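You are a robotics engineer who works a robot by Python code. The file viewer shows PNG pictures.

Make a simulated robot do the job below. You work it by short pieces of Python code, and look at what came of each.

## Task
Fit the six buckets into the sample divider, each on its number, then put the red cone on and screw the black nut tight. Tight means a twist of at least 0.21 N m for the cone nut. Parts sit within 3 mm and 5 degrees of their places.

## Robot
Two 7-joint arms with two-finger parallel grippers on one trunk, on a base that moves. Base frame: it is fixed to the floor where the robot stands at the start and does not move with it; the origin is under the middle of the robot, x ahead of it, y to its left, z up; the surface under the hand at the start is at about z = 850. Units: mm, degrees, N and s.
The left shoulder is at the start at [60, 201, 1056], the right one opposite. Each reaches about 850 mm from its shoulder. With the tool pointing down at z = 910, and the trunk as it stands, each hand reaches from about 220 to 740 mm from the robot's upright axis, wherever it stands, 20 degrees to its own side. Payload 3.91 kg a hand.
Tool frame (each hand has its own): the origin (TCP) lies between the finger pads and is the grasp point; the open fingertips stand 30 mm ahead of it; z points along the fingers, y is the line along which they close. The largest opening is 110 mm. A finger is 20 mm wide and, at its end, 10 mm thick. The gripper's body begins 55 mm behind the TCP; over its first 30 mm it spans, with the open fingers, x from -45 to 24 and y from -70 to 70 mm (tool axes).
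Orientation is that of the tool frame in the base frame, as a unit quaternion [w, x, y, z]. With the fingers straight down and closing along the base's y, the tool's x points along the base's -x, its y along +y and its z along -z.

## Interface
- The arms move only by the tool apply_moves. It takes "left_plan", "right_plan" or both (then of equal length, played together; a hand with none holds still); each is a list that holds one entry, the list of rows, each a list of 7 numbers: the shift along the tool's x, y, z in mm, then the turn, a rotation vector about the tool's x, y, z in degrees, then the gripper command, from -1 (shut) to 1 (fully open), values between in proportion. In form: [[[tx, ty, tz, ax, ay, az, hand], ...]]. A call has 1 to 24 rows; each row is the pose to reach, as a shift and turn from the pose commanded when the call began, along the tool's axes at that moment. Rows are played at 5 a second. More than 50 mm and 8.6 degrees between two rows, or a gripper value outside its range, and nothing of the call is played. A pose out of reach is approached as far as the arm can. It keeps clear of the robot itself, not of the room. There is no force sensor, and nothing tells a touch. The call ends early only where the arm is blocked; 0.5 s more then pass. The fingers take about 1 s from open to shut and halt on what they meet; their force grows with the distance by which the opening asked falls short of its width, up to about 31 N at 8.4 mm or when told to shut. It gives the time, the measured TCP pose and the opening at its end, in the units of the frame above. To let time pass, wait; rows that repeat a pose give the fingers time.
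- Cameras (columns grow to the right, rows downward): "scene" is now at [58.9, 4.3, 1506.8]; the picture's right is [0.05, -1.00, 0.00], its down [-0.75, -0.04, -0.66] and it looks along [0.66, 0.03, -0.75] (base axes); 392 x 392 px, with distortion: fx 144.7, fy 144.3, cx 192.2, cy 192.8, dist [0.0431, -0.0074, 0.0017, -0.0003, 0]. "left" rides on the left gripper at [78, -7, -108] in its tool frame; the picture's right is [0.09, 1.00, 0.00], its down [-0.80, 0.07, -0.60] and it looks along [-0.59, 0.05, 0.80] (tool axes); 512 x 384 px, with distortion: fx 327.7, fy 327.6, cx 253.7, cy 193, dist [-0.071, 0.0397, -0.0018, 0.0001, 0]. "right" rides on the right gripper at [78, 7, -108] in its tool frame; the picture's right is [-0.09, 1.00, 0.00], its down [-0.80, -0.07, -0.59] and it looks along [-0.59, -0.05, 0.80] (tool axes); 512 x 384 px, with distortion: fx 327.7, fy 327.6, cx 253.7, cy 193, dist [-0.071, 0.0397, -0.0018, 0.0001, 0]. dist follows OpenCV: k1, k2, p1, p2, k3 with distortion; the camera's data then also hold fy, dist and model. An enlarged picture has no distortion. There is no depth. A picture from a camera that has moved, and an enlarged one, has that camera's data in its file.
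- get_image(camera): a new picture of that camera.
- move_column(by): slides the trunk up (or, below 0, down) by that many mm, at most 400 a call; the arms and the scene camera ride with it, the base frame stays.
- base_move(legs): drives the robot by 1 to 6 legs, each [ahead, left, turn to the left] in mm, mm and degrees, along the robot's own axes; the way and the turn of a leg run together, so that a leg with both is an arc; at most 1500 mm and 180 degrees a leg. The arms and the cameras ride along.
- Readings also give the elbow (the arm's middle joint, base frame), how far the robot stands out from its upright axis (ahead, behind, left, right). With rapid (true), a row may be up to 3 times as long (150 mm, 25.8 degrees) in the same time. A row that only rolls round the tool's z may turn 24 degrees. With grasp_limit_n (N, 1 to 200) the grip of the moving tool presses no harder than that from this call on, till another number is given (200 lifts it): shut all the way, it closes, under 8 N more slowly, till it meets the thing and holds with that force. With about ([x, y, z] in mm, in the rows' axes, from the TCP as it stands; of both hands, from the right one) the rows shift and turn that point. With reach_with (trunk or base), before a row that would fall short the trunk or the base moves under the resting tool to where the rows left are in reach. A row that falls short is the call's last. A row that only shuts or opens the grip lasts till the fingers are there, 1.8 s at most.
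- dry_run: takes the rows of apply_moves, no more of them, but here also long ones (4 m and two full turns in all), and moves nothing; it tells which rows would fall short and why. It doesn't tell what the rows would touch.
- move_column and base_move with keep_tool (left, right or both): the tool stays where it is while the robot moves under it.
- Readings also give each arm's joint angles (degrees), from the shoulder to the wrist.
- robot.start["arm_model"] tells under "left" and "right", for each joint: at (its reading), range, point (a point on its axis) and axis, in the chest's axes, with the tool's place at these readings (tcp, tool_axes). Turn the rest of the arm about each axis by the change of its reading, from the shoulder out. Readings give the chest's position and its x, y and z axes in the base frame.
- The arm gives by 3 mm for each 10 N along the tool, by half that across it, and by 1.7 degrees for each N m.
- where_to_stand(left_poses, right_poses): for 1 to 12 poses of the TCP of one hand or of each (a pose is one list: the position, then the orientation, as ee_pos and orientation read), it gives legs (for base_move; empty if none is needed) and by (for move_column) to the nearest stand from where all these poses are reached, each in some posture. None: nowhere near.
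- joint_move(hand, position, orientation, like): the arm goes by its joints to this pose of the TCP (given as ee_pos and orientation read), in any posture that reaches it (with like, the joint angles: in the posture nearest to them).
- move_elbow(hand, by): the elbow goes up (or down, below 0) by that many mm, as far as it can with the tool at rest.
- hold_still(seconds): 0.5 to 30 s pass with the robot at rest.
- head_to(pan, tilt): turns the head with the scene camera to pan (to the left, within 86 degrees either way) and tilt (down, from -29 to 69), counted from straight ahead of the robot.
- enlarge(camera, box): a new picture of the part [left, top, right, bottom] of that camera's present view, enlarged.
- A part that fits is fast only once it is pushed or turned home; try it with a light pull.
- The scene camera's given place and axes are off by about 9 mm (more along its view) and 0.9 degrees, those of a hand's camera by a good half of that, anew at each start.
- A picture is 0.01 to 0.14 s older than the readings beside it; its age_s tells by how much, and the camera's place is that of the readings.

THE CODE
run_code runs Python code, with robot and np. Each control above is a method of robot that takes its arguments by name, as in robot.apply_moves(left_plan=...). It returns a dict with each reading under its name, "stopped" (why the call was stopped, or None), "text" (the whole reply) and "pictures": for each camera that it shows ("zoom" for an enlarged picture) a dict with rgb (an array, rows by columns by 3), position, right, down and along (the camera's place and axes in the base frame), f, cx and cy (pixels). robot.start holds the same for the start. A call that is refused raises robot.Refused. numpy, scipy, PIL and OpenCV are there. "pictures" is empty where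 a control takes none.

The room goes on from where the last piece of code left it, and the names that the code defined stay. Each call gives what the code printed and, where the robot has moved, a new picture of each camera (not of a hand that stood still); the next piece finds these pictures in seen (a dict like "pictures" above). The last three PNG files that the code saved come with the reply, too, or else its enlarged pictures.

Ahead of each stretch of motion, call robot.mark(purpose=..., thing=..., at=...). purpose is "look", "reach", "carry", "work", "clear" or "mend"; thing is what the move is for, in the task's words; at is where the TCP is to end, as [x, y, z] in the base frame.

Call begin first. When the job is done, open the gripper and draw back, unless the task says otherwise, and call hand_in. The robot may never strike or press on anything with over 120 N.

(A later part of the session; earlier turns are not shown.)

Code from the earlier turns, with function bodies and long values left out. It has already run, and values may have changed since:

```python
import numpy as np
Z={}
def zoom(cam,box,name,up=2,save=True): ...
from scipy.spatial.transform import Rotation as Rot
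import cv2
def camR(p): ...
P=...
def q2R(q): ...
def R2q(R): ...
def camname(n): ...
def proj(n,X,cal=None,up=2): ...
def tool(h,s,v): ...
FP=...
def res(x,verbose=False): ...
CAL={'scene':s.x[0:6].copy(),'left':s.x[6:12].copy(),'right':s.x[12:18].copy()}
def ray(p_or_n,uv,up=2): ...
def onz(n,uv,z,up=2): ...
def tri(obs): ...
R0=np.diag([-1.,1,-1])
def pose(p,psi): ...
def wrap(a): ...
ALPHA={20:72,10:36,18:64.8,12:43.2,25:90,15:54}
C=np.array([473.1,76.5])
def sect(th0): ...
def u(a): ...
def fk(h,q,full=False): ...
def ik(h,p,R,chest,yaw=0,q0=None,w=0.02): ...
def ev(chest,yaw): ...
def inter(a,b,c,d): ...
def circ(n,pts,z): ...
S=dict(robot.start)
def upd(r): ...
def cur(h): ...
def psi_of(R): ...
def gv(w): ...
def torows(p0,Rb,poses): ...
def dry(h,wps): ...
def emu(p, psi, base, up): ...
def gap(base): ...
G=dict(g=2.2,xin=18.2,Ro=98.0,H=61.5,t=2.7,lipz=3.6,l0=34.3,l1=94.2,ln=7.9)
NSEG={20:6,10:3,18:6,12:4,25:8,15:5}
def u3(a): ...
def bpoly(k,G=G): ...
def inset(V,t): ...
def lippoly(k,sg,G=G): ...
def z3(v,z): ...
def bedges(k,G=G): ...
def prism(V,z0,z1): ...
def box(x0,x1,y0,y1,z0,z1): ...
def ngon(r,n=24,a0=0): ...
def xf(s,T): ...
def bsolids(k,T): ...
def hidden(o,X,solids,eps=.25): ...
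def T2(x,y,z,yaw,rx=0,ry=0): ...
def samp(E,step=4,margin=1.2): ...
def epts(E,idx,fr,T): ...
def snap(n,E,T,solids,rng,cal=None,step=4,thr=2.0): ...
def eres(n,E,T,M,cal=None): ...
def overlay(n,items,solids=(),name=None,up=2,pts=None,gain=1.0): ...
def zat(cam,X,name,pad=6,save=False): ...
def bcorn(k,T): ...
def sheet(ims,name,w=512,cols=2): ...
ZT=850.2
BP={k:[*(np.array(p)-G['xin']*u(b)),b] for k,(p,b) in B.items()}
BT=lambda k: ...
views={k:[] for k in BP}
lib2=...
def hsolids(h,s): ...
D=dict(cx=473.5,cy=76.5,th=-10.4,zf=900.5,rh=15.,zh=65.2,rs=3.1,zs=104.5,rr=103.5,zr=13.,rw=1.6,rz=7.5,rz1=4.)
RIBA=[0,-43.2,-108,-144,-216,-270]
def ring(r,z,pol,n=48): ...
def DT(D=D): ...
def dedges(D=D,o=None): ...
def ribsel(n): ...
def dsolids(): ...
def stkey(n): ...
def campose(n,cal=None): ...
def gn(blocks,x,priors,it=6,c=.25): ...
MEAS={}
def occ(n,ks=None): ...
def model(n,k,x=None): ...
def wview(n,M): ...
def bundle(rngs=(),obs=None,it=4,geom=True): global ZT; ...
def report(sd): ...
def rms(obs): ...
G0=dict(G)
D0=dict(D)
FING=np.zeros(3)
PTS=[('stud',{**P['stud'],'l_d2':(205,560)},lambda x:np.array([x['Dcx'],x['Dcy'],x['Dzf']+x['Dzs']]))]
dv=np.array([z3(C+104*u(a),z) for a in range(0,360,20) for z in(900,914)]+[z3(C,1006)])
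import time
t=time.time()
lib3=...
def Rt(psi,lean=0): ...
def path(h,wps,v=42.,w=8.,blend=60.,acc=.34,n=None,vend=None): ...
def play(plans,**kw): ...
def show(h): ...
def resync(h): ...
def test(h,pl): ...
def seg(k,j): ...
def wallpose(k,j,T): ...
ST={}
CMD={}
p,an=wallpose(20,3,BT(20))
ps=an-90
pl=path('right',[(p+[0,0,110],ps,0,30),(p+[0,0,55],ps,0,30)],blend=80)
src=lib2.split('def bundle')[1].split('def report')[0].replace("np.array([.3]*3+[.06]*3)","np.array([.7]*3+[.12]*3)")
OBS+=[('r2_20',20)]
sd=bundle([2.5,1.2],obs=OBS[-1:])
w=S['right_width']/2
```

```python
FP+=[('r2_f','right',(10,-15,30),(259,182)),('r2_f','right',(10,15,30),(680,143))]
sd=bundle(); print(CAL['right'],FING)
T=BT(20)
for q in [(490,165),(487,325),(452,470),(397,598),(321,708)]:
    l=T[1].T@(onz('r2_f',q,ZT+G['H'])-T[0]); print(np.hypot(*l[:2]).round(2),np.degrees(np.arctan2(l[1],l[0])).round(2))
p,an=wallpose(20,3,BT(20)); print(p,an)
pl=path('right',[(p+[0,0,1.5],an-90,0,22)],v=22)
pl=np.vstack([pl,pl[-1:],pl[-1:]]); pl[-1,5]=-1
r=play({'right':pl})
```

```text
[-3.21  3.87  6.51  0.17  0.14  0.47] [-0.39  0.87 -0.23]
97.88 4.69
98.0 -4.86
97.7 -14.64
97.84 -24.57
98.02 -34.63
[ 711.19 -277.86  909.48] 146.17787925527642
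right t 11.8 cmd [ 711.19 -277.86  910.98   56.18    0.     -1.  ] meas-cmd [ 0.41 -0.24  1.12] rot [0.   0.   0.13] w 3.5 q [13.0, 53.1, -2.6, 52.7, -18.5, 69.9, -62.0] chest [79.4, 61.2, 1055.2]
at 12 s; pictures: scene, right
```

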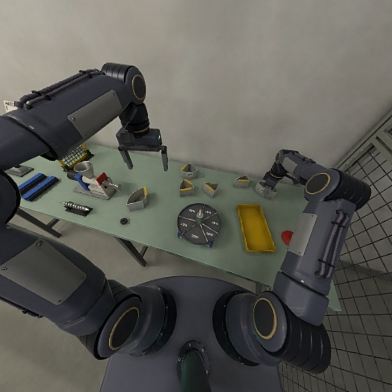

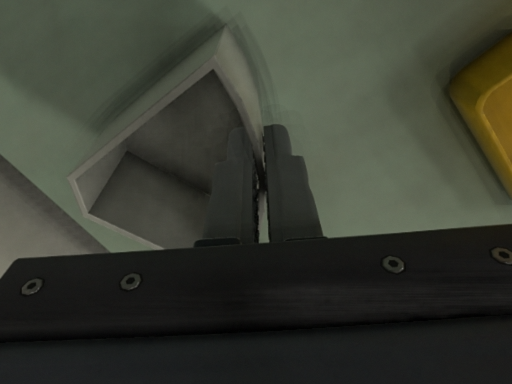

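```python
lib4=r'''
NSEG.update({20:7,10:4,18:6,12:4,25:9,15:5})
def mount(h):
    L=[];seen_=set()
    for n,p in Z.items():
        if camname(n)==h and 'S' in p and p['S']['clock'] not in seen_:
            seen_.add(p['S']['clock']); s=p['S']; R=q2R(s[h+'_orientation'])
            L.append((R.T@(p['position']-np.array(s[h+'_ee_pos'])),R.T@camR(p)))
    return np.mean([l[0] for l in L],0),Rot.from_matrix([l[1] for l in L]).mean().as_matrix()
def mul(A,B): return A[0]+A[1]@B[0],A[1]@B[1]
def inv(A): return -A[1].T@A[0],A[1].T
def toolof(n):
    "tool pose that goes with the picture, with the station correction"
    h=camname(n); m=mount(h); c=CAL[h]; mt=(m[0]+m[1]@c[:3],m[1]@Rot.from_rotvec(np.radians(c[3:])).as_matrix())
    return mul(campose(n),inv(mt))
def pert(T,d,c=np.zeros(3)):
    R=Rot.from_rotvec(np.radians(d[3:])).as_matrix(); cw=T[0]+T[1]@c
    return cw+d[:3]+R@(T[0]-cw),R@T[1]
def fit6(ns,E,T,solids,rngs=(3,1.5,1),sig=(3,3,3,3,3,3),c=np.zeros(3),step=3):
    T0=T; d=np.zeros(6)
    for rng in rngs:
        Ms={n:snap(n,E,T,solids(n,T),rng,step=step) for n in ns}; x={'d':d}
        bl=[(['d'],lambda x,n=n:eres(n,E,pert(T0,x['d'],c),Ms[n]),wview(n,Ms[n]),2 if camname(n)=='scene' else 1.2) for n in ns if len(Ms[n])>3]
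        sd=gn(bl,x,{'d':(0,np.array(sig,float))},6); d=x['d']; T=pert(T0,d,c)
    print('fit',d,'sd',sd['d'],[(n,len(Ms[n]),round(float(np.median(np.abs(eres(n,E,T,Ms[n])))),2)) for n in ns if len(Ms[n])])
    return T
def desc(T):
    yaw=np.degrees(np.arctan2(T[1][1,0],T[1][0,0])); return f'pos {T[0]} yaw {yaw:.2f} tilt(z axis, deg) {np.degrees(T[1][:2,2])}'
def hs(n): s=Z[n]['S']; return hsolids('left',s)+hsolids('right',s)
HOLD={}
'''
exec(lib4)
for n,k in OBS:
    if k in(20,10,25): MEAS[n,k]=snap(n,*model(n,k),occ(n),1.2)
sd=bundle(); report(sd)
print(mount('right'),mount('left'))
zat('right',bcorn(20,BT(20)),'r3_20',pad=10)
n='r3_20'
T=fit6([n],bedges(20),BT(20),lambda n,T:hs(n)+bsolids(20,T),c=np.array([90,0,50.]))
print(desc(T),desc(BT(20)))
overlay(n,[(bedges(20),T,'red')],hs(n)+bsolids(20,T),'a')
HOLD['right']=mul(inv(toolof(n)),T); print(HOLD['right'])
```

```text
scene [-11.63   0.42   3.85  -1.14   0.35  -0.78] [0.79 0.79 1.03 0.09 0.1  0.1 ]
left [-2.06 -4.58 -1.54  0.52  0.02 -0.45] [0.33 0.48 0.83 0.08 0.09 0.09]
right [-3.21  3.87  6.47  0.17  0.14  0.46] [0.27 0.47 0.82 0.08 0.09 0.08]
ZT 849.21 [0.93] fing [-0.39  0.88 -0.23]
{'g': 2.4, 'xin': 18.07, 'Ro': 98.12, 'H': 60.2, 't': 2.95, 'lipz': 3.98, 'l0': 34.19, 'l1': 94.09, 'ln': 8.25}
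{'cx': 471.42, 'cy': 76.45, 'th': -10.72, 'zf': 900.29, 'rh': 15.0, 'zh': 64.89, 'rs': 3.1, 'zs': 104.93, 'rr': 103.09, 'zr': 11.53, 'rw': 1.57, 'rz': 8.81, 'rz1': 5.51} [0.47] [0.32] [0.9]
20 [ 791.22 -331.44  140.42] [0.75 0.64 0.11]
10 [766.14 -94.66 -73.4 ] [0.64 0.52 0.13]
18 [ 898.09  175.29 -171.61] [0.78 0.64 0.1 ]
12 [ 728.65   83.05 -111.25] [0.6  0.47 0.09]
25 [560.36 352.79  69.13] [0.64 0.55 0.1 ]
15 [679.08 105.67  82.49] [0.57 0.42 0.09]
(array([  78.41,    6.96, -108.65]), array([[-0.09, -0.8 , -0.59],
       [ 1.  , -0.07, -0.05],
       [ 0.  , -0.6 ,  0.8 ]])) (array([  77.68,   -7.44, -108.29]), array([[ 0.09, -0.8 , -0.59],
       [ 1.  ,  0.07,  0.05],
       [-0.  , -0.6 ,  0.8 ]]))
fit [-0.04  1.16  0.09  0.08 -0.5   0.67] sd [0.12 0.05 0.16 0.07 0.13 0.09] [('r3_20', 172, 0.19)]
pos [ 792.27 -329.4   849.83] yaw 141.08 tilt(z axis, deg) [-0.5  -0.08] pos [ 791.22 -331.44  849.21] yaw 140.42 tilt(z axis, deg) [0. 0.]
(array([ -1.5 , -96.45,  62.19]), array([[-0.09,  1.  ,  0.01],
       [ 1.  ,  0.09,  0.01],
       [ 0.01,  0.01, -1.  ]]))
at 12 s; pictures: a.png
```

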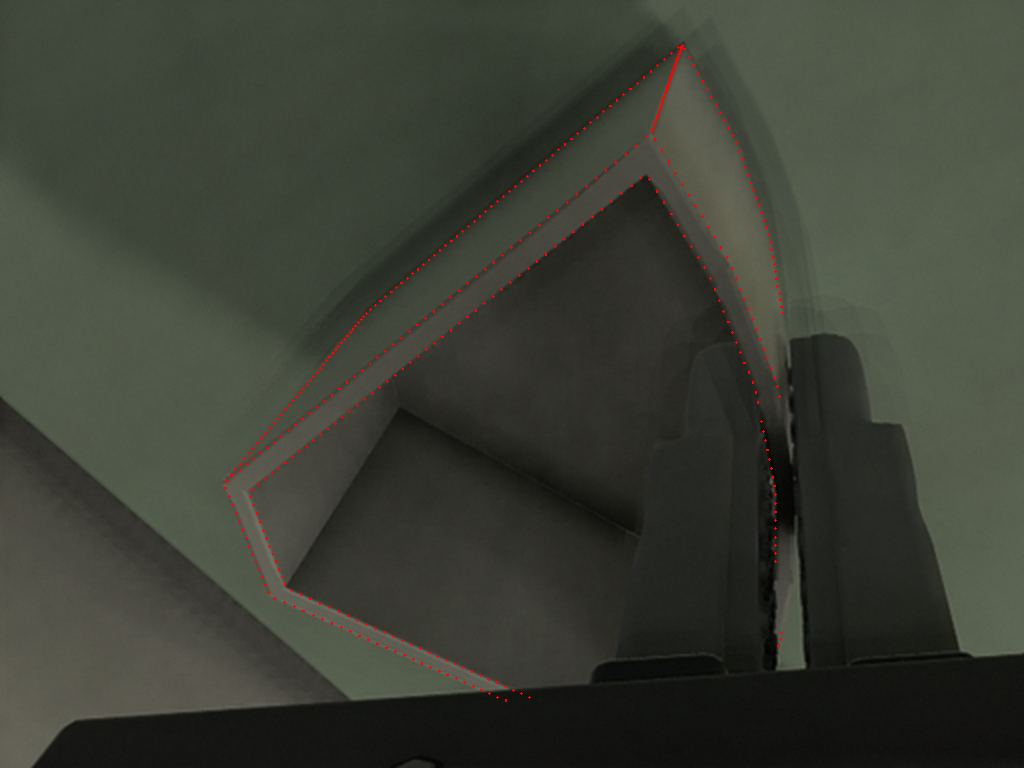

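```python
def slot(k,dz=0,out=0):
    a=sect(D['th'])[k]; return T2(D['cx']+out*u(a)[0],D['cy']+out*u(a)[1],D['zf']+dz,a)
def toolfor(h,Tb,psi_near):
    "vertical (or leaning) tool pose that puts the held thing at Tb"
    Tt=mul(Tb,inv(HOLD[h])); ps=psi_near+wrap(psi_of(Tt[1])-psi_near); return Tt[0],ps
tp,ps=toolfor('right',slot(20,22,3),80); print(tp,ps)
p0=ST['right'][:3]
pl=path('right',[(p0+[0,0,110],ST['right'][3],0,None),([tp[0]-5,tp[1],1110],ps,0,None),(tp,ps,0,None)],blend=[70,55],v=40)
print(len(pl),test('right',pl))
# clearance of the bucket from the hub and stud along the way
def clear(h,k,pl,others=()):
    V=bpoly(k); pts=np.array([z3(V[i]+(V[(i+1)%len(V)]-V[i])*f,z) for i in range(len(V)) for f in np.linspace(0,1,8) for z in(0,30,60)])
    q=np.vstack([ST[h],pl]); q=np.stack([np.interp(np.arange(0,len(q)-.99,.25),np.arange(len(q)),q[:,j]) for j in range(6)],1); out={}
    sol={'hub':xf(prism(ngon(15),0,D['zh']),DT()),'stud':xf(prism(ngon(4),0,D['zs']),DT()),'dish':xf(prism(ngon(103),-50,11.5),DT())}
    for o,To in others:
        for j,s_ in enumerate(bsolids(o,To)): sol[f'{o}_{j}']=s_
    for s_ in q:
        Tb=mul((s_[:3],Rt(s_[3],s_[4])),HOLD[h]); X=pts@Tb[1].T+Tb[0]
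        for nm,(N,Dd) in sol.items(): out[nm]=min(out.get(nm,1e9),round(float((X@N.T-Dd).max(1).min()),1))
    return out
print(clear('right',20,pl,[(10,BT(10)),(12,BT(12))])); print(pl)
```

```text
[372.85  85.24 985.21] 84.45121170947635
20 every row is in reach
{'hub': 5.7, 'stud': 13.2, 'dish': 10.2, '10_0': 31.2, '10_1': 33.6, '12_0': 93.0, '12_1': 96.7}
[[ 711.19 -277.86  924.09   56.18    0.     -1.  ]
 [ 711.19 -277.86  950.3    56.18    0.     -1.  ]
 [ 706.75 -273.16  988.04   56.54    0.     -1.  ]
 [ 690.7  -256.19 1017.95   57.87    0.     -1.  ]
 [ 666.37 -230.46 1032.42   59.87    0.     -1.  ]
 [ 640.32 -202.92 1039.36   62.01    0.     -1.  ]
 [ 614.25 -175.34 1046.12   64.16    0.     -1.  ]
 [ 588.18 -147.77 1052.88   66.31    0.     -1.  ]
 [ 562.11 -120.2  1059.64   68.45    0.     -1.  ]
 [ 536.03  -92.62 1066.4    70.6     0.     -1.  ]
 [ 509.96  -65.05 1073.16   72.75    0.     -1.  ]
 [ 483.89  -37.48 1079.91   74.9     0.     -1.  ]
 [ 457.82   -9.91 1086.67   77.04    0.     -1.  ]
 [ 431.74   17.67 1093.43   79.19    0.     -1.  ]
 [ 405.67   45.24 1100.19   81.34    0.     -1.  ]
 [ 380.14   72.69 1096.38   83.47    0.     -1.  ]
 [ 369.99   84.96 1063.01   84.43    0.     -1.  ]
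 [ 371.28   85.24 1024.5    84.45    0.     -1.  ]
 [ 372.33   85.24  998.31   84.45    0.     -1.  ]
 [ 372.85   85.24  985.21   84.45    0.     -1.  ]]
at 12 s; pictures: scene
```

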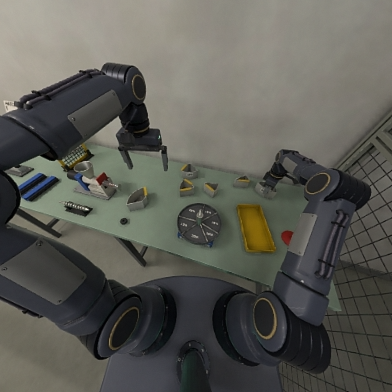

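```python
pl=path('right',[(p0+[-15,0,150],ST['right'][3],0,None),([tp[0]-8,tp[1],1125],ps,0,None),(tp,ps,0,None)],blend=[90,50],v=40)
print(len(pl),clear('right',20,pl,[(10,BT(10))]))
robot.mark(purpose='carry',thing='20% bucket',at=[float(a) for a in toolfor('right',slot(20),80)[0]])
r=play({'right':pl})
def held(h): return mul(cur(h),HOLD[h])
zoom('right',[0,0,400,280],'r4')['S']=dict(S)
zat('scene',np.vstack([dv,bcorn(20,held('right'))]),'s4')
for n in('r4','s4'):
    so=hs(n)+bsolids(20,held('right'))+dsolids()
    overlay(n,[(bedges(20),held('right'),'red'),(*model(n,'div'),'cyan')],so,gain=1.4)
```

```text
21 {'hub': 5.7, 'stud': 16.6, 'dish': 10.2, '10_0': 37.3, '10_1': 41.0}
right t 17.1 cmd [372.85  85.24 985.21  84.45   0.    -1.  ] meas-cmd [0.95 0.96 1.69] rot [ 0.15 -0.17  0.28] w 3.5 q [-32.9, 26.7, 15.8, 116.7, -25.0, 55.5, -16.0] chest [78.5, 63.0, 1055.6]
at 17 s; pictures: scene, right, r4.png, r4_o.png, s4_o.png
```

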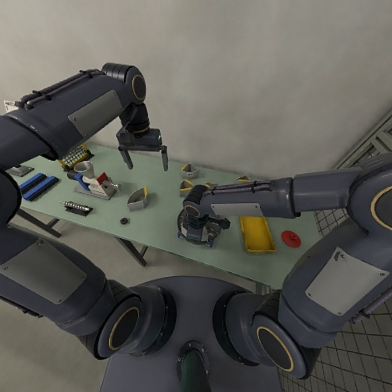

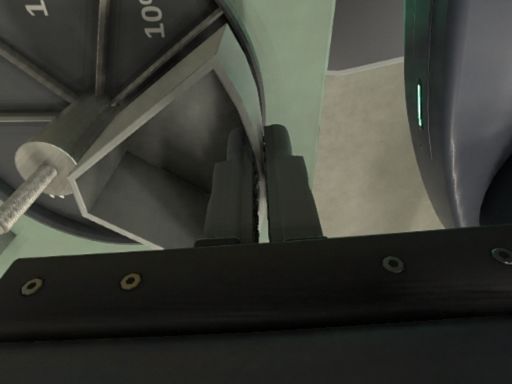

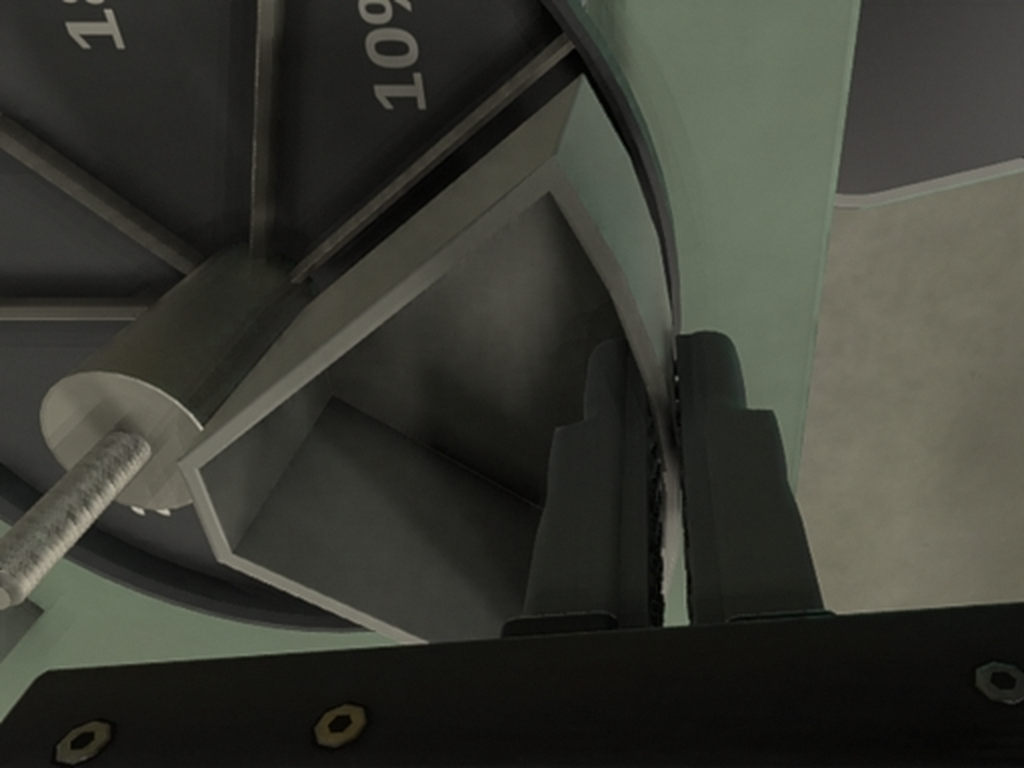

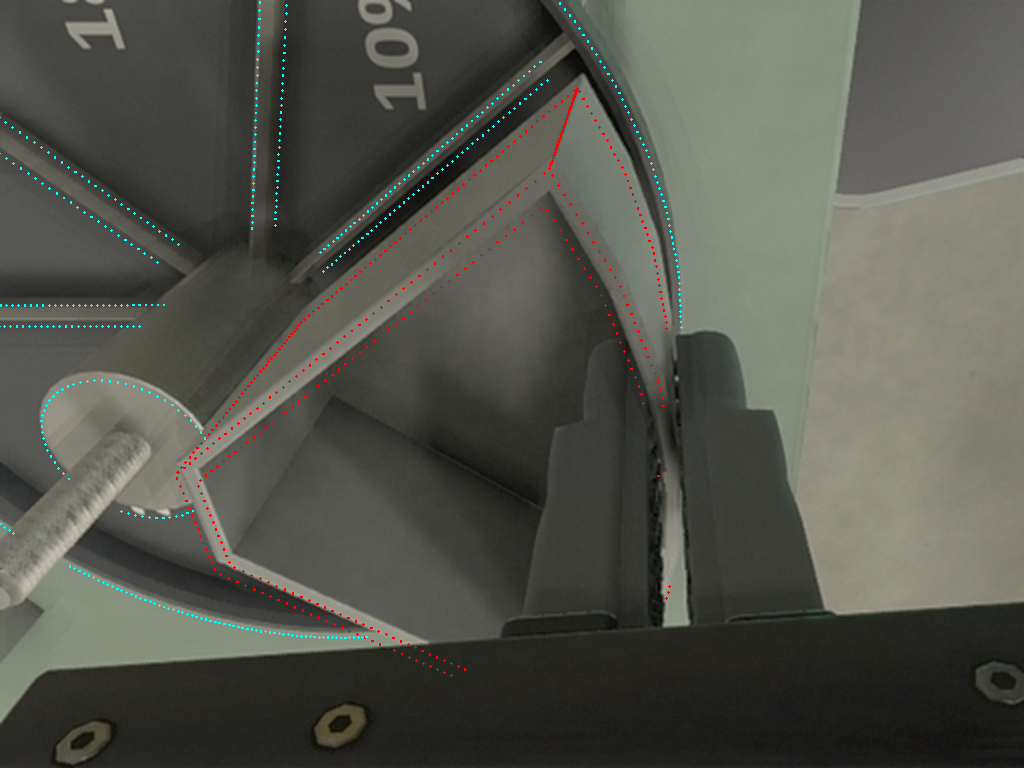

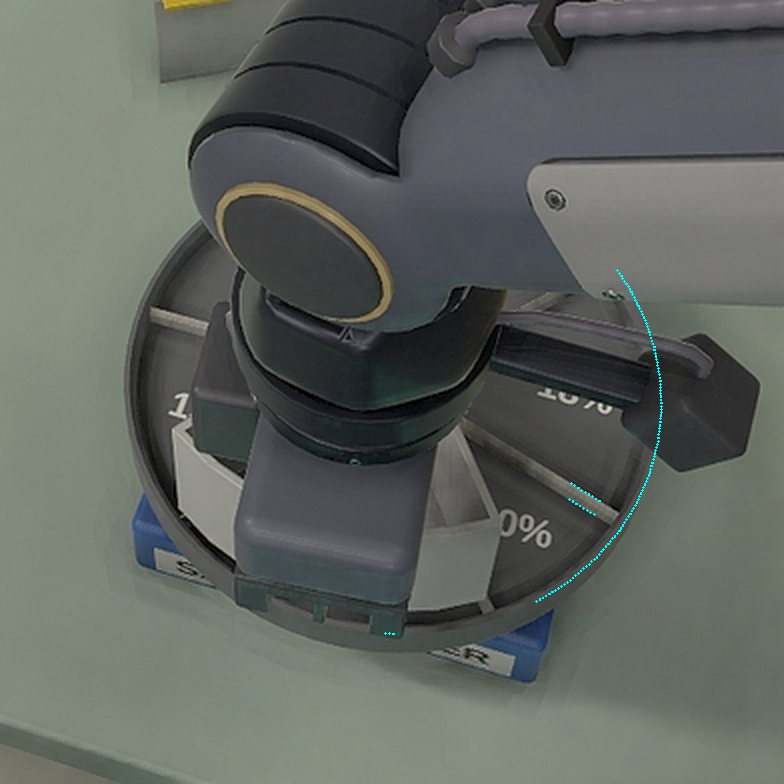

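```python
n='r4'; Tb=held('right')
Tb=fit6([n],bedges(20),Tb,lambda n,T:hs(n)+bsolids(20,T),rngs=(3,3,2,1.2,.8),c=np.array([90,0,50.]))
Z[n]['occ']=bsolids(20,Tb)
Hn=mul(inv(toolof(n)),Tb); print(Hn[0],HOLD['right'][0],np.degrees(Rot.from_matrix(Hn[1]@HOLD['right'][1].T).as_rotvec()))
Td=fit6([n],model(n,'div')[0],DT(),lambda n,T:occ(n),rngs=(3,2,1.2,.8),sig=(2,2,2,.3,.3,1))
print(desc(Td)); print(desc(Tb)); print('rel',desc(mul(inv(Td),Tb)))
overlay(n,[(bedges(20),Tb,'red'),(model(n,'div')[0],Td,'cyan')],occ(n),'a',gain=1.4)
```

```text
fit [-0.97 -1.71 -0.18 -0.9   0.5  -0.38] sd [0.1  0.1  0.17 0.11 0.13 0.08] [('r4', 179, 0.11)]
[  0.23 -95.85  62.06] [ -1.5  -96.45  62.19] [-0.36  0.85  0.31]
fit [ 1.79 -0.73 -2.99  0.36  0.02 -0.2 ] sd [0.15 0.12 0.26 0.13 0.16 0.1 ] [('r4', 170, 0.1)]
pos [473.22  75.72 897.3 ] yaw -10.93 tilt(z axis, deg) [ 0.02 -0.36]
pos [468.64  75.92 924.28] yaw 169.17 tilt(z axis, deg) [-0.14  0.39]
rel pos [-4.57 -0.51 26.98] yaw -179.90 tilt(z axis, deg) [-0.3  0.7]
at 17 s; pictures: a.png
```

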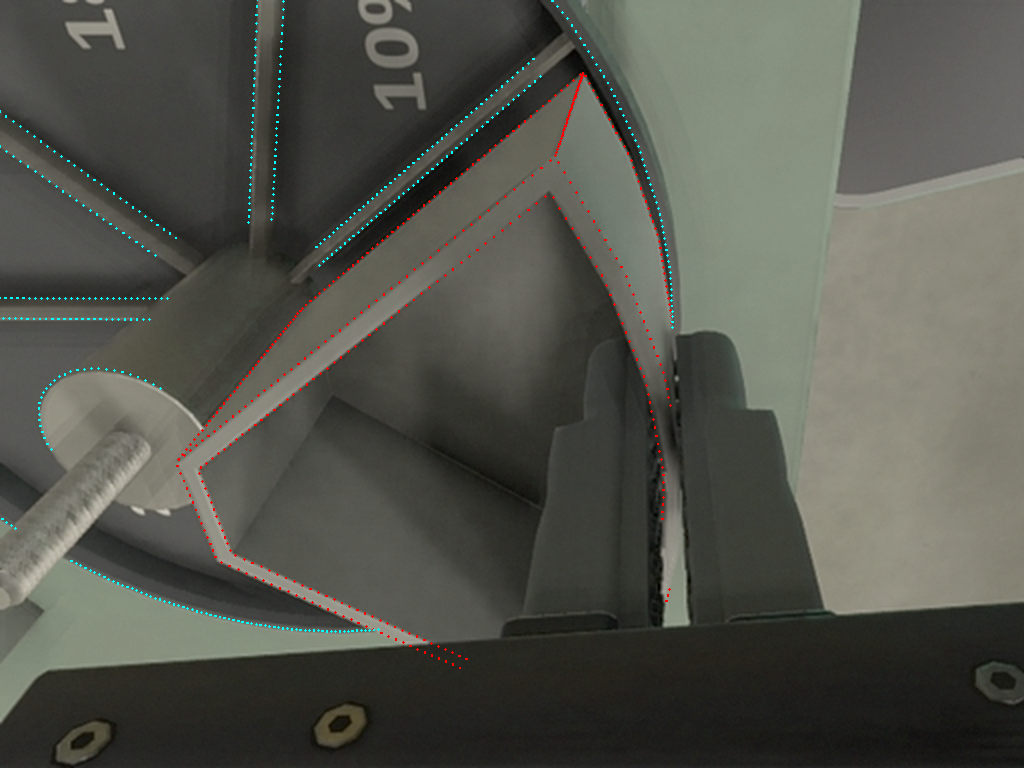

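```python
zoom('right',[0,110,160,240],'r4a')['S']=dict(S)
zoom('right',[130,0,290,120],'r4b')['S']=dict(S)
for n in('r4a','r4b'):
    Z[n]['occ']=bsolids(20,Tb)
    overlay(n,[(bedges(20),Tb,'red'),(model(n,'div')[0],Td,'cyan')],occ(n),n,gain=1.5)
```

```text
at 17 s; pictures: r4a.png, r4b.png
```

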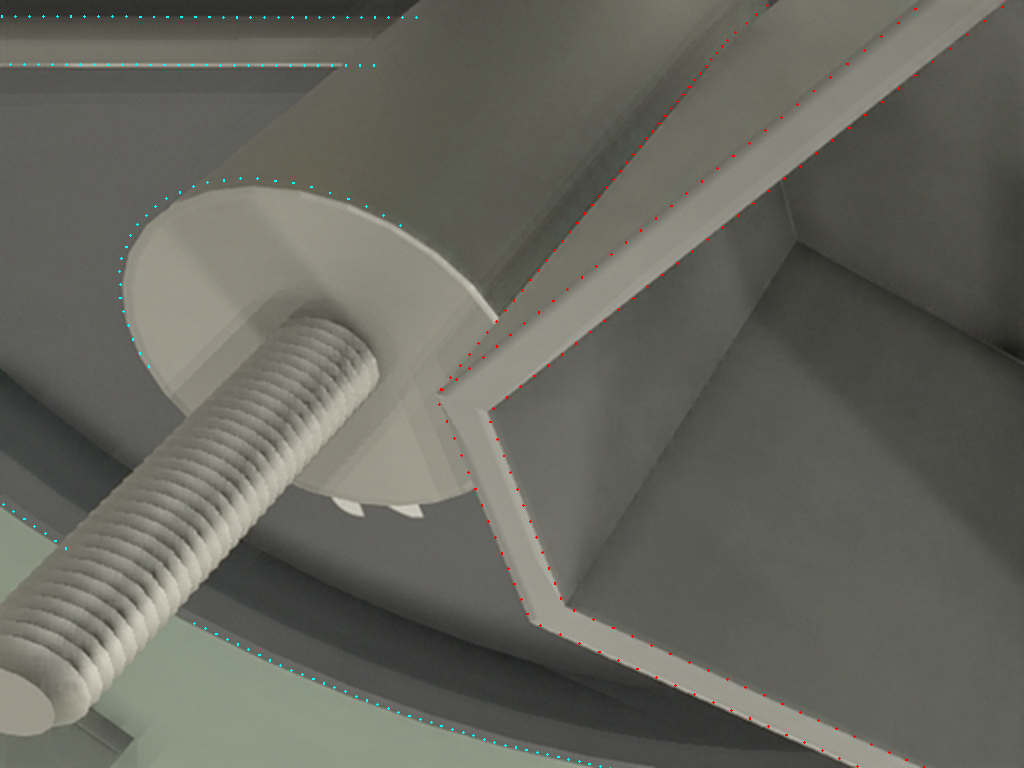

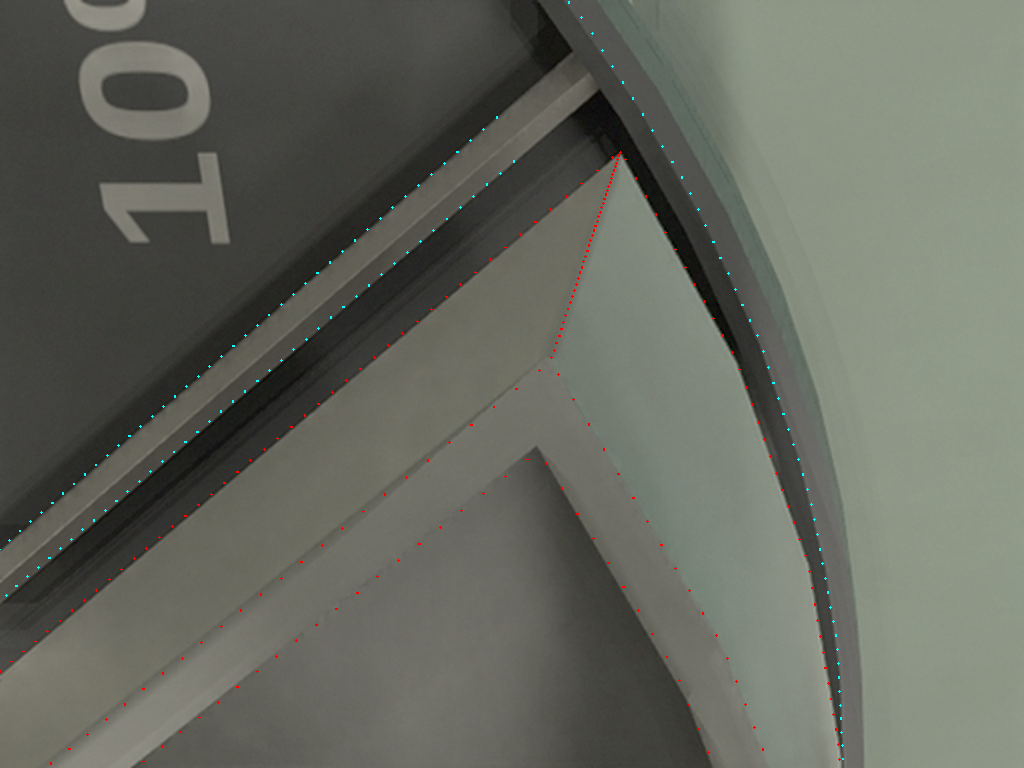

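```python
def ortho(n,T,z=0,half=105,res=.15):
    g=np.arange(-half,half,res); X,Y=np.meshgrid(g,g); Pw=np.stack([X.ravel(),Y.ravel(),np.full(X.size,z)],1)@T[1].T+T[0]
    uv=proj(n,Pw,None,1).astype(np.float32).reshape(*X.shape,2)
    return cv2.remap(Z[n]['rgb'],uv[...,0],uv[...,1],cv2.INTER_CUBIC),g
TXT=[]
for n,ks in(('r1_div',(10,18,12,25,15)),('r_div',(20,))):
    o,g=ortho(n,DT()); gr=cv2.GaussianBlur(o.mean(2).astype(np.float32),(0,0),1.5); X,Y=np.meshgrid(g,g); rr=np.hypot(X,Y); aa=np.degrees(np.arctan2(Y,X))
    for k in ks:
        a=sect(0)[k]; da=np.radians(wrap(aa-a)); side=rr*np.sin(np.radians(ALPHA[k]/2)-np.abs(da))
        m=(side>5)&(np.abs(da)<1.2)&(rr>42)&(rr<90); th=(np.median(gr[m])+np.percentile(gr[m],99))/2
        cs,hh=cv2.findContours(((gr>th)&m).astype(np.uint8),cv2.RETR_CCOMP,cv2.CHAIN_APPROX_NONE); c0=len(TXT)
        for c in cs:
            if len(c)<60: continue
            V=cv2.approxPolyDP(c,1.2,True)[:,0]*.15+g[0]
            for i in range(len(V)):
                A,B_=V[i],V[(i+1)%len(V)]; d=B_-A; L=np.linalg.norm(d)
                if L<2.75: continue
                nn=np.array([-d[1],d[0]])/L; mid=(A+B_)/2; val=lambda q:gr[int((q[1]-g[0])/.15+.5),int((q[0]-g[0])/.15+.5)]
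                if val(mid+nn*.5)<val(mid-nn*.5): nn=-nn
                if not(m[int((mid[1]-g[0])/.15),int((mid[0]-g[0])/.15)] and val(mid-nn*.8)<th): continue
                TXT.append((z3(A-nn*.07,0),z3(B_-nn*.07,0),1,z3(nn,0)))
        print(k,len(TXT)-c0)
D.update(rb=-4.,ri=101.3); D0.update(rb=-4.,ri=101.3,rs=3.0)
def ring2(r,z,pol,mask,n=48,sg=1):
    return [(e[0],e[1],e[2],e[3]*sg) for e,m in zip(ring(r,z,pol,n),mask) if m]
def dedges(D=D,o=None):
    E=ring(D['rh'],D['zh'],1,24)+ring(D['rs'],D['zs'],0,6)[:0]+ring2(D['rr'],D['zr'],-1,o['far'])
    for a in RIBA:
        d=u3(a);nn=u3(a+90); c=[(-D['rw'],0),(-D['rw'],D['rz1']),(0,D['rz']),(D['rw'],D['rz1']),(D['rw'],0)]
        for j,sg in zip(o[a],(1,-1)):
            b=nn*c[j][0]+[0,0,c[j][1]]; E.append((d*22+b,d*92+b,1,nn*sg))
    for r_,z0,z1 in((4.,D['zh']+3,D['zs']-3),(D['rh'],12,D['zh']-2)):
        a=np.degrees(np.arctan2(o['o'][1],o['o'][0])); b=np.degrees(np.arccos(min(1,r_/np.hypot(*o['o'][:2]))))
        for sg in(-1,1): E.append((u3(a+sg*b)*r_+[0,0,z0],u3(a+sg*b)*r_+[0,0,z1],0,np.zeros(3)))
    return E+TXT
_rs=ribsel
def ribsel(n):
    out=_rs(n); T=DT(); o=T[1].T@(campose(n)[0]-T[0]); out['o']=o
    out['far']=[(o[:2]@u((i+.5)*7.5))<D['rr']-8 for i in range(48)]; return out
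for n in Z: Z[n].pop('sel',None)
OBS+=[('r4a','div'),('r4b','div'),('r4','div')]
dobs=[o for o in OBS if o[1]=='div']
for o in dobs: MEAS[o]=snap(o[0],*model(*o),occ(o[0]),1.5)
sd=bundle([1.5,1.0,.7],obs=dobs); report(sd); rms(dobs); print(CAL[stkey('r4')])
ns=['r4','r4a','r4b']
Tb=fit6(ns,bedges(20),Tb,lambda n,T:hs(n)+bsolids(20,T),rngs=(2,1.2,.8),c=np.array([90,0,50.]))
print(desc(Tb)); print('rel',desc(mul(inv(DT()),Tb)))
sheet([overlay(n,[(bedges(20),Tb,'red'),(*model(n,'div'),'cyan')] if n in ns else [(*model(n,'div'),'cyan')],occ(n),False,gain=1.5) for n in('r4a','r4b','r1_div','l_div')],'a',900)
```

```text
10 8
18 4
12 8
25 11
15 8
20 13
scene [-11.46   0.49   4.09  -1.14   0.34  -0.79] [0.76 0.79 0.92 0.09 0.1  0.1 ]
left [-2.16 -4.63 -1.43  0.51  0.04 -0.46] [0.31 0.48 0.79 0.08 0.09 0.09]
right [-3.34  3.87  6.57  0.15  0.19  0.45] [0.24 0.45 0.76 0.07 0.08 0.08]
ZT 849.19 [0.86] fing [-0.41  0.84 -0.25]
{'g': 2.39, 'xin': 18.07, 'Ro': 98.09, 'H': 60.18, 't': 2.95, 'lipz': 3.97, 'l0': 34.18, 'l1': 94.05, 'ln': 8.25}
{'cx': 471.41, 'cy': 76.31, 'th': -10.71, 'zf': 900.13, 'rh': 14.99, 'zh': 64.92, 'rs': 3.0, 'zs': 105.01, 'rr': 103.01, 'zr': 11.68, 'rw': 1.53, 'rz': 8.87, 'rz1': 5.9, 'rb': -4.0, 'ri': 101.3} [0.4] [0.3] [0.82]
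20 [ 791.23 -331.38  140.45] [0.65 0.57 0.11]
10 [766.08 -94.69 -73.38] [0.52 0.51 0.13]
18 [ 897.89  175.21 -171.59] [0.59 0.62 0.1 ]
12 [ 728.54   82.95 -111.24] [0.47 0.47 0.09]
25 [560.23 352.54  69.15] [0.56 0.44 0.1 ]
15 [678.99 105.55  82.51] [0.46 0.41 0.09]
s_div div 362 0.09 | l_div div 342 0.11 | r_div div 262 0.07 | l_d2 div 103 0.04 | s1_div div 352 0.07 | r1_div div 319 0.08 | l1_div div 156 0.05 | r4a div 58 0.05 | r4b div 40 0.02 | r4 div 143 0.1 | 
[-0.11  0.96  0.03 -0.12  0.07 -0.02]
fit [0.15 1.15 0.71 0.26 0.05 0.06] sd [0.06 0.05 0.08 0.05 0.07 0.04] [('r4', 176, 0.14), ('r4a', 76, 0.09), ('r4b', 75, 0.07)]
pos [468.77  77.39 924.84] yaw 169.24 tilt(z axis, deg) [-0.09  0.13]
rel pos [-2.8   0.57 24.71] yaw 179.94 tilt(z axis, deg) [-0.11  0.11]
at 17 s; pictures: a.png
```

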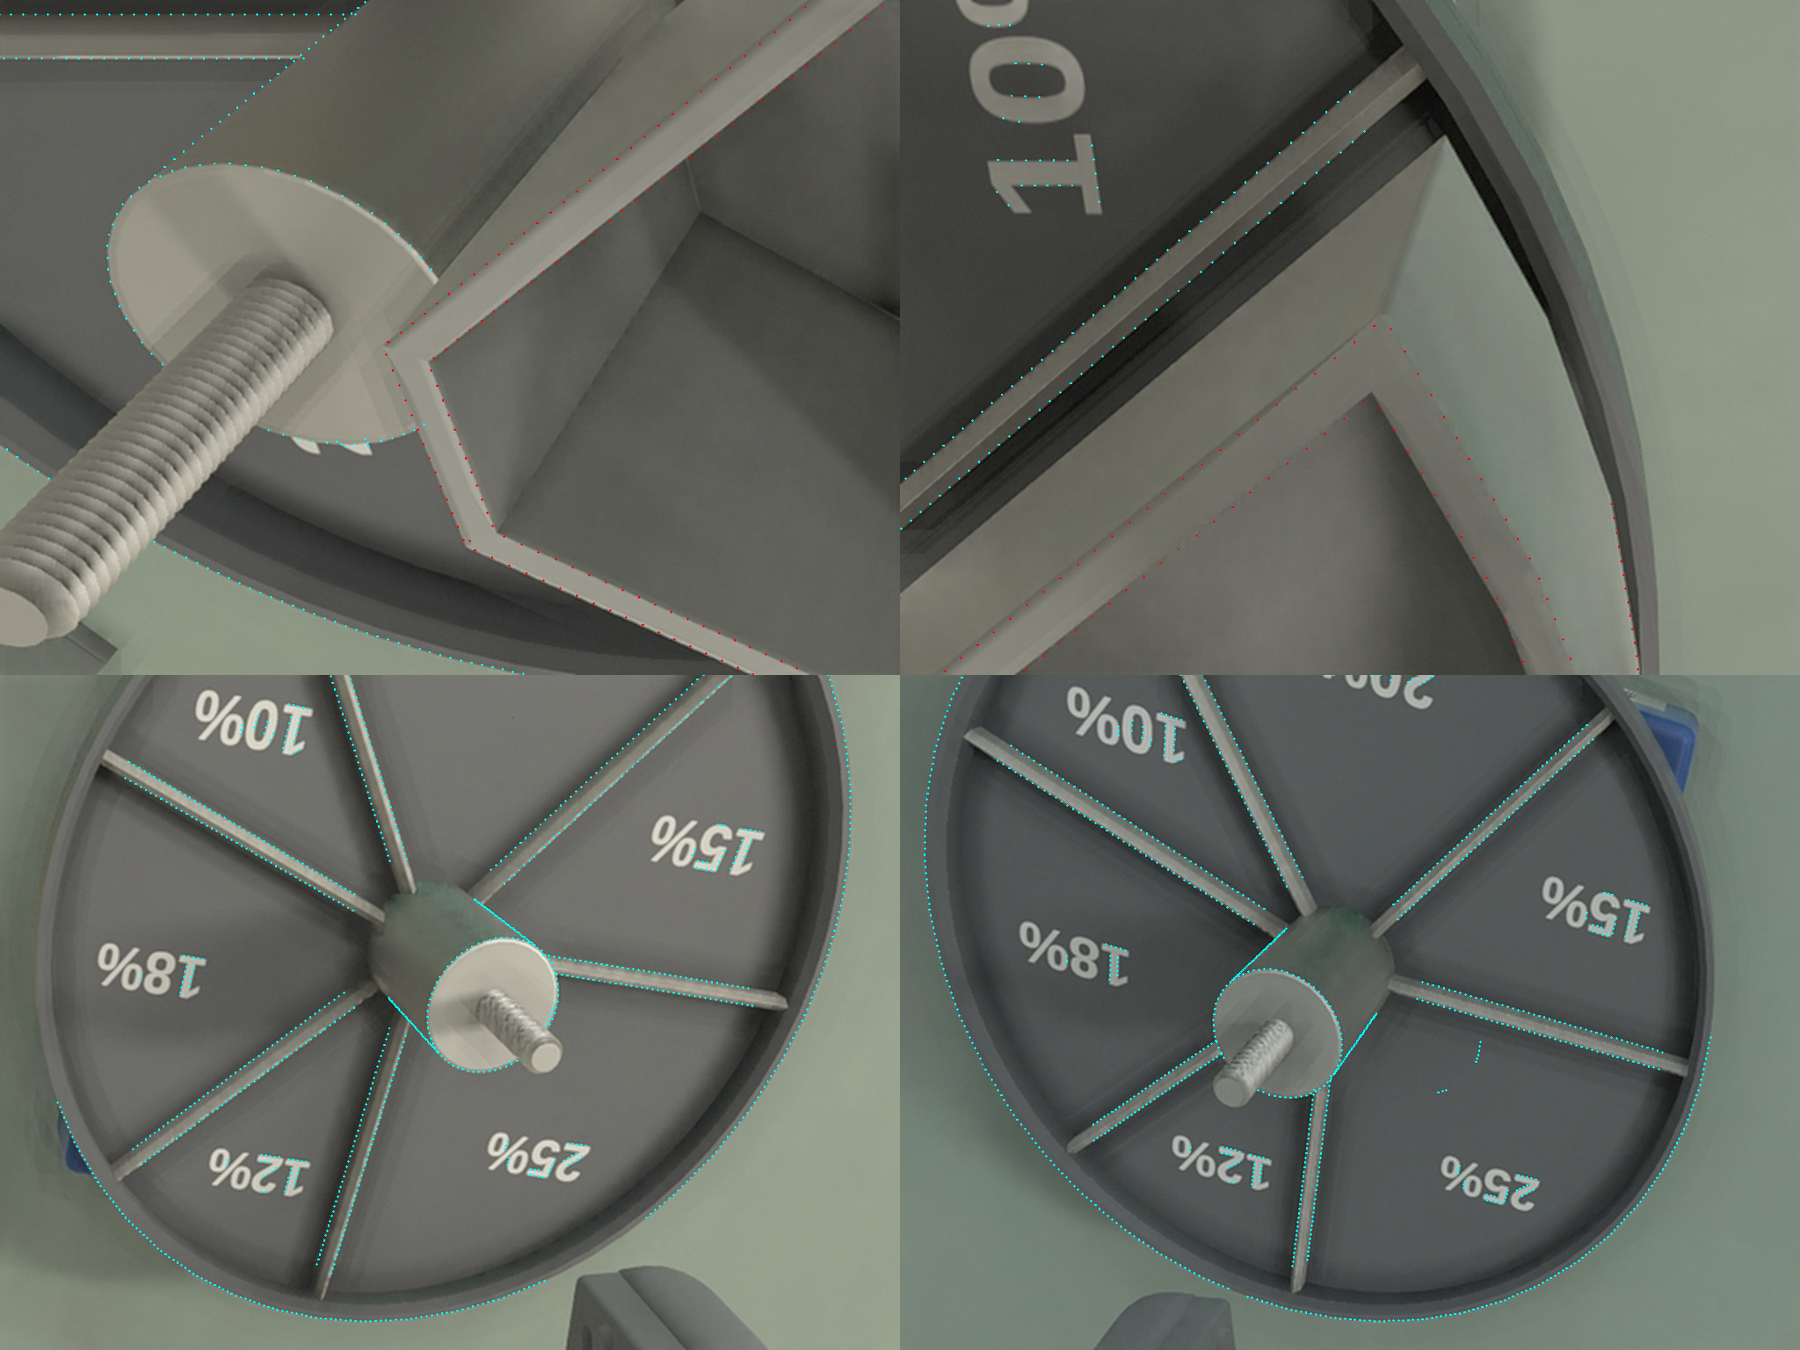

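```python
TXT[:]=[e for e in TXT if not(0<np.degrees(np.arctan2(e[0][1],e[0][0]))<90 and np.hypot(*e[0][:2])<52)]
for o in dobs: MEAS[o]=snap(o[0],*model(*o),occ(o[0]),.7)
HOLD['right']=mul(inv(toolof('r4')),Tb)
def correction(h,n,Tb,Tg):
    "shift and turn of the TCP that takes the held thing from Tb to Tg"
    Tt=toolof(n); dy=wrap(np.degrees(np.arctan2(Tg[1][1,0],Tg[1][0,0])-np.arctan2(Tb[1][1,0],Tb[1][0,0])))
    c=np.array([70.,0,0]); cb=Tb[0]+Tb[1]@c; cg=Tg[0]+Tg[1]@c
    return cg+Rot.from_euler('z',dy,degrees=True).apply(Tt[0]-cb)-Tt[0],dy
d,dy=correction('right','r4',Tb,slot(20)); print(d,dy)
s0=ST['right'].copy()
pl=path('right',[(s0[:3]+[d[0],d[1],-7],s0[3]+dy,0,None),(s0[:3]+d-[0,0,.6],s0[3]+dy,0,None)],v=7,blend=3,acc=.5)
print(len(pl)); r=play({'right':pl})
PLACED={}
def look(h,k,tag,Tb=None,boxes=([0,0,400,280],[0,100,180,260],[130,0,330,150]),fitdiv=True,rngs=(3,2,1.2,.8),c=np.array([90,0,50.])):
    ns=[]
    for i,b in enumerate(boxes):
        n=f'{h[0]}{tag}_{i}'; zoom(h,list(b),n,save=False)['S']=dict(S); ns.append(n)
    Tb=Tb or mul(toolof(ns[0]),HOLD[h]); oth=[s_ for j,T in PLACED.items() if j!=k for s_ in bsolids(j,T)]
    Tb=fit6(ns,bedges(k),Tb,lambda n,T:hs(n)+bsolids(k,T)+oth+dsolids(),rngs=rngs,c=c); Hn=mul(inv(toolof(ns[0])),Tb)
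    for n in ns: Z[n]['occ']=bsolids(k,Tb)+oth
    sk=stkey(ns[0]); CAL[sk]=np.zeros(6)
    if fitdiv:
        for rng in (2.5,1.5,1,.7):
            Ms={n:snap(n,*model(n,'div'),occ(n),rng,step=3) for n in ns}; x=dict(CAL)
            bl=[([sk],lambda x,n=n:eres(n,*model(n,'div'),Ms[n],x),wview(n,Ms[n]),1.2) for n in ns if len(Ms[n])>3]
            for j,T in PLACED.items():
                if j==k: continue
                for n in ns:
                    M=snap(n,bedges(j),T,occ(n),rng,step=3)
                    if len(M)>3: bl.append(([sk],lambda x,n=n,M=M,j=j,T=T:eres(n,bedges(j),T,M,x),.5*wview(n,M),1.2))
            sd=gn(bl,x,{sk:(0,np.array([.8]*3+[.15]*3))},6); CAL[sk]=x[sk]
        print('station',CAL[sk],'sd',sd[sk],[(len(Ms[n]),round(float(np.median(np.abs(eres(n,*model(n,'div'),Ms[n])))),2)) for n in ns if len(Ms[n])])
        for n in ns: MEAS[n,'div']=Ms[n]
    Tb=mul(toolof(ns[0]),Hn)
    for n in ns: Z[n]['occ']=bsolids(k,Tb)+oth
    if h in HOLD: print('slip',Hn[0]+Hn[1]@c-HOLD[h][0]-HOLD[h][1]@c,np.degrees(Rot.from_matrix(Hn[1]@HOLD[h][1].T).as_rotvec()))
    Tg=slot(k); print('in slot frame:',desc(mul(inv(Tg),Tb)),'middle',(mul(inv(Tg),Tb)[0]+mul(inv(Tg),Tb)[1]@[70,0,0]-[70,0,0]))
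    sheet([overlay(n,[(bedges(k),Tb,'red'),(*model(n,'div'),'cyan')]+[(bedges(j),T,'lime') for j,T in PLACED.items() if j!=k],occ(n),False,gain=1.4) for n in ns],'a',800)
    return ns[0],Tb,Hn
n,Tb,Hn=look('right',20,'5')
```

```text
[  2.63  -1.18 -24.57] 0.05701233706838593
5
right t 18.5 cmd [375.48  84.06 960.04  84.51   0.    -1.  ] meas-cmd [0.02 0.34 1.66] rot [-0.01 -0.16  0.14] w 3.5 q [-32.6, 29.6, 14.4, 118.2, -27.3, 51.2, -14.9] chest [78.4, 63.0, 1055.7]
fit [ 0.   -0.33  0.09 -0.67 -0.11  0.1 ] sd [0.06 0.05 0.09 0.05 0.07 0.04] [('r5_0', 174, 0.15), ('r5_1', 94, 0.17), ('r5_2', 87, 0.15)]
station [-0.08 -0.1   0.03 -0.09 -0.01 -0.08] sd [0.16 0.15 0.14 0.04 0.05 0.03] [(137, 0.09), (74, 0.03), (30, 0.03)]
slip [ 0.33 -0.04 -0.09] [ 0.17  0.66 -0.1 ]
in slot frame: pos [-0.7   1.54  0.63] yaw 0.02 tilt(z axis, deg) [ 0.43 -0.85] middle [-0.7   1.56  0.1 ]
at 19 s; pictures: scene, right, a.png
```

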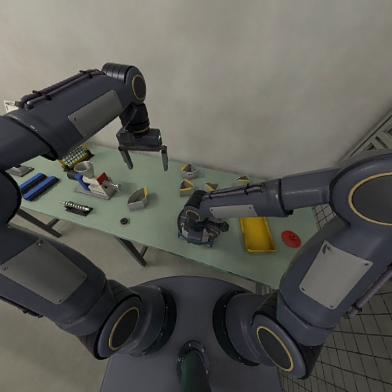

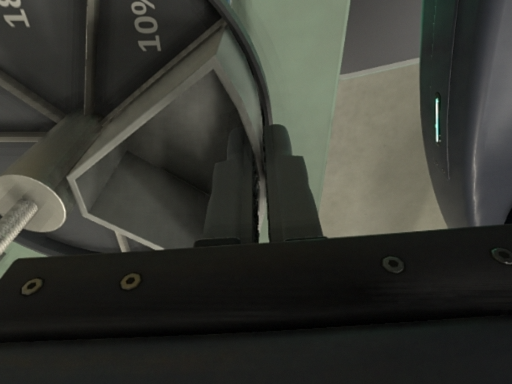

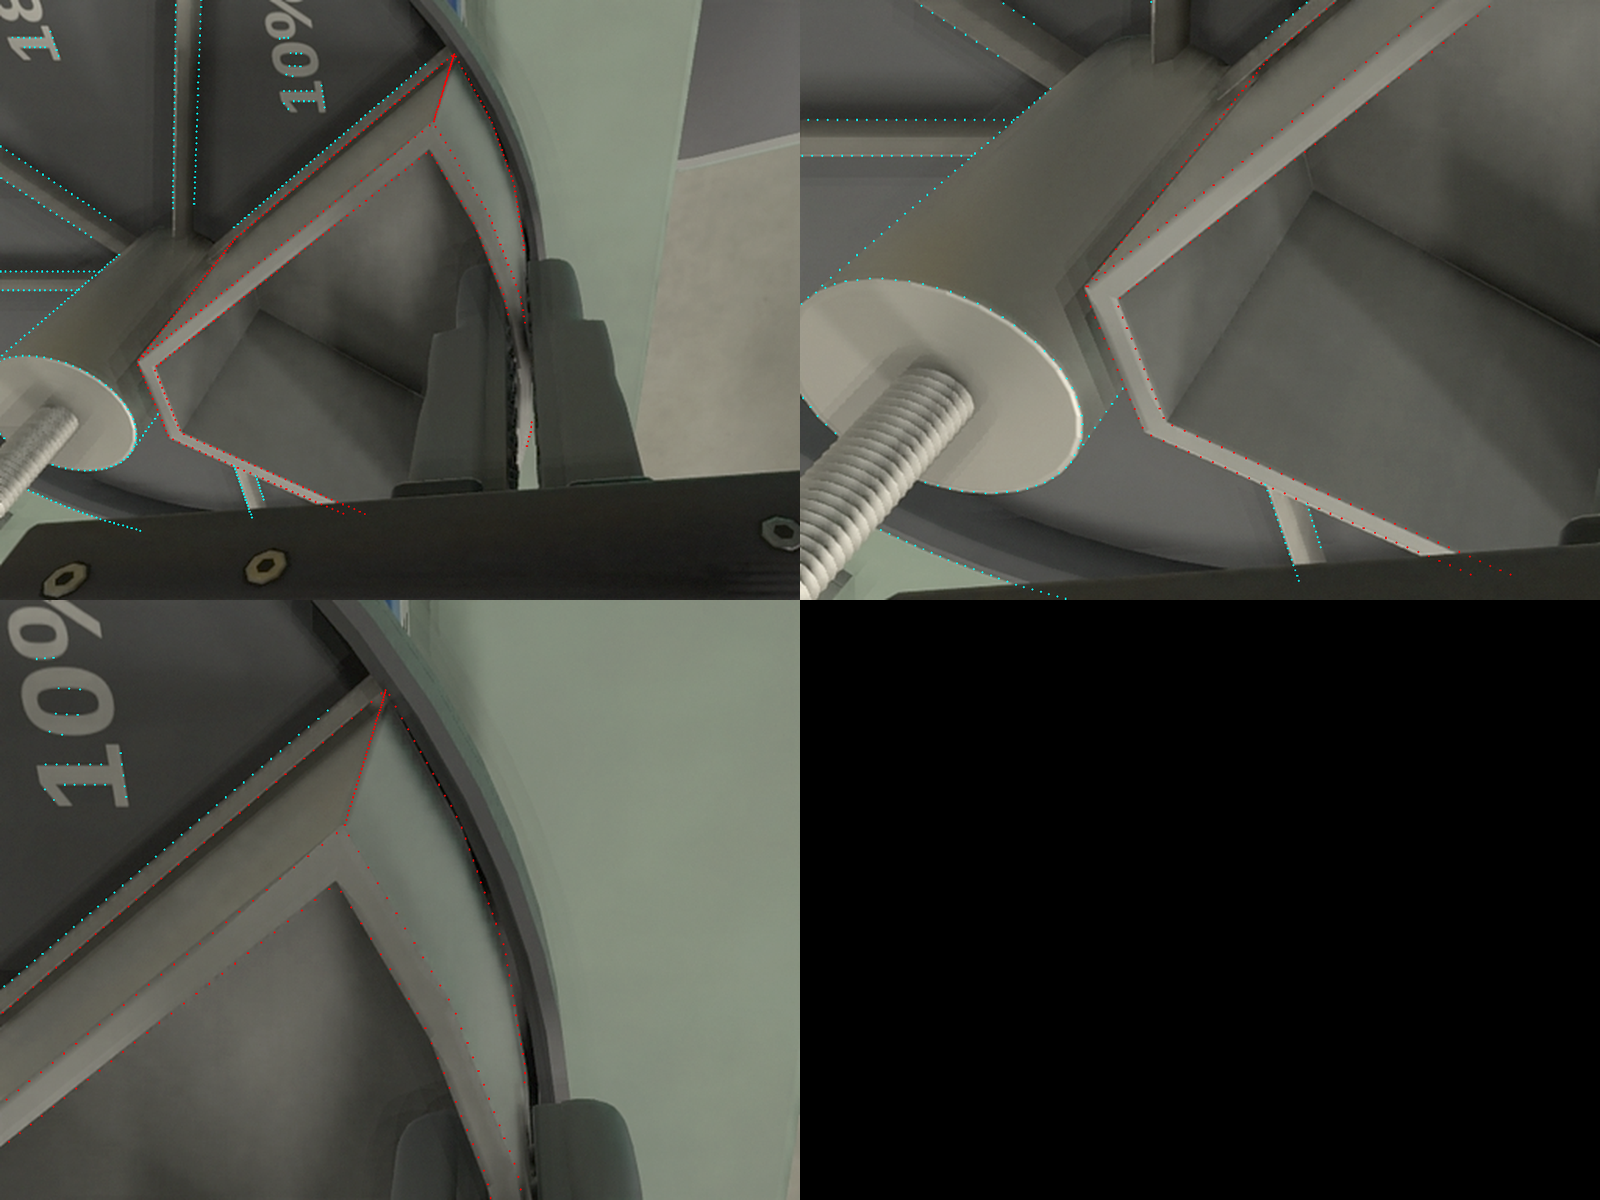

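```python
def vertex(k,j,T):
    V=bpoly(k); m=V[1+j]; an=np.degrees(np.arctan2(m[1],m[0])); m=m-u(an)*(G['t']/2+.4)
    return T[0]+T[1]@z3(m,G['H']),np.degrees(np.arctan2(T[1][1,0],T[1][0,0]))+an
p,an=vertex(10,2,BT(10)); ps=an+90; print(p,ps)
s0=ST['right']
for le in(0,-4,-6,-8,-10):
    pl=path('right',[(s0[:3]+[0,0,120],s0[3],0,22),(p+[-40,0,100],ps,le,22),(p+[0,0,50],ps,le,22),(p+[0,0,0],ps,le,22)],blend=[70,40,1])
    print(le,test('right',pl)[:220], ik('right',p+[0,0,50],Rt(ps,le),np.array(S['chest position']),3.1)[0].round())
```

```text
[ 793.59 -186.88  909.37] 16.61567285930009
0 right hand would fall short: row 16 (row 16: joint 4 at its end (1 is at the shoulder); short by 11.0 mm and 0.0 degrees; another posture of the arm reaches the last pose; with reach_with the robot looks for a place from [  4.  77.  -0.   4. -20.  97. -20.]
-4 every row is in reach [  4.  71.  -1.  16. -18.  88. -19.]
-6 every row is in reach [  4.  67.  -2.  23. -16.  83. -18.]
-8 every row is in reach [  4.  65.  -2.  28. -15.  78. -18.]
-10 every row is in reach [  4.  62.  -3.  33. -15.  74. -18.]
at 19 s; pictures: scene
```

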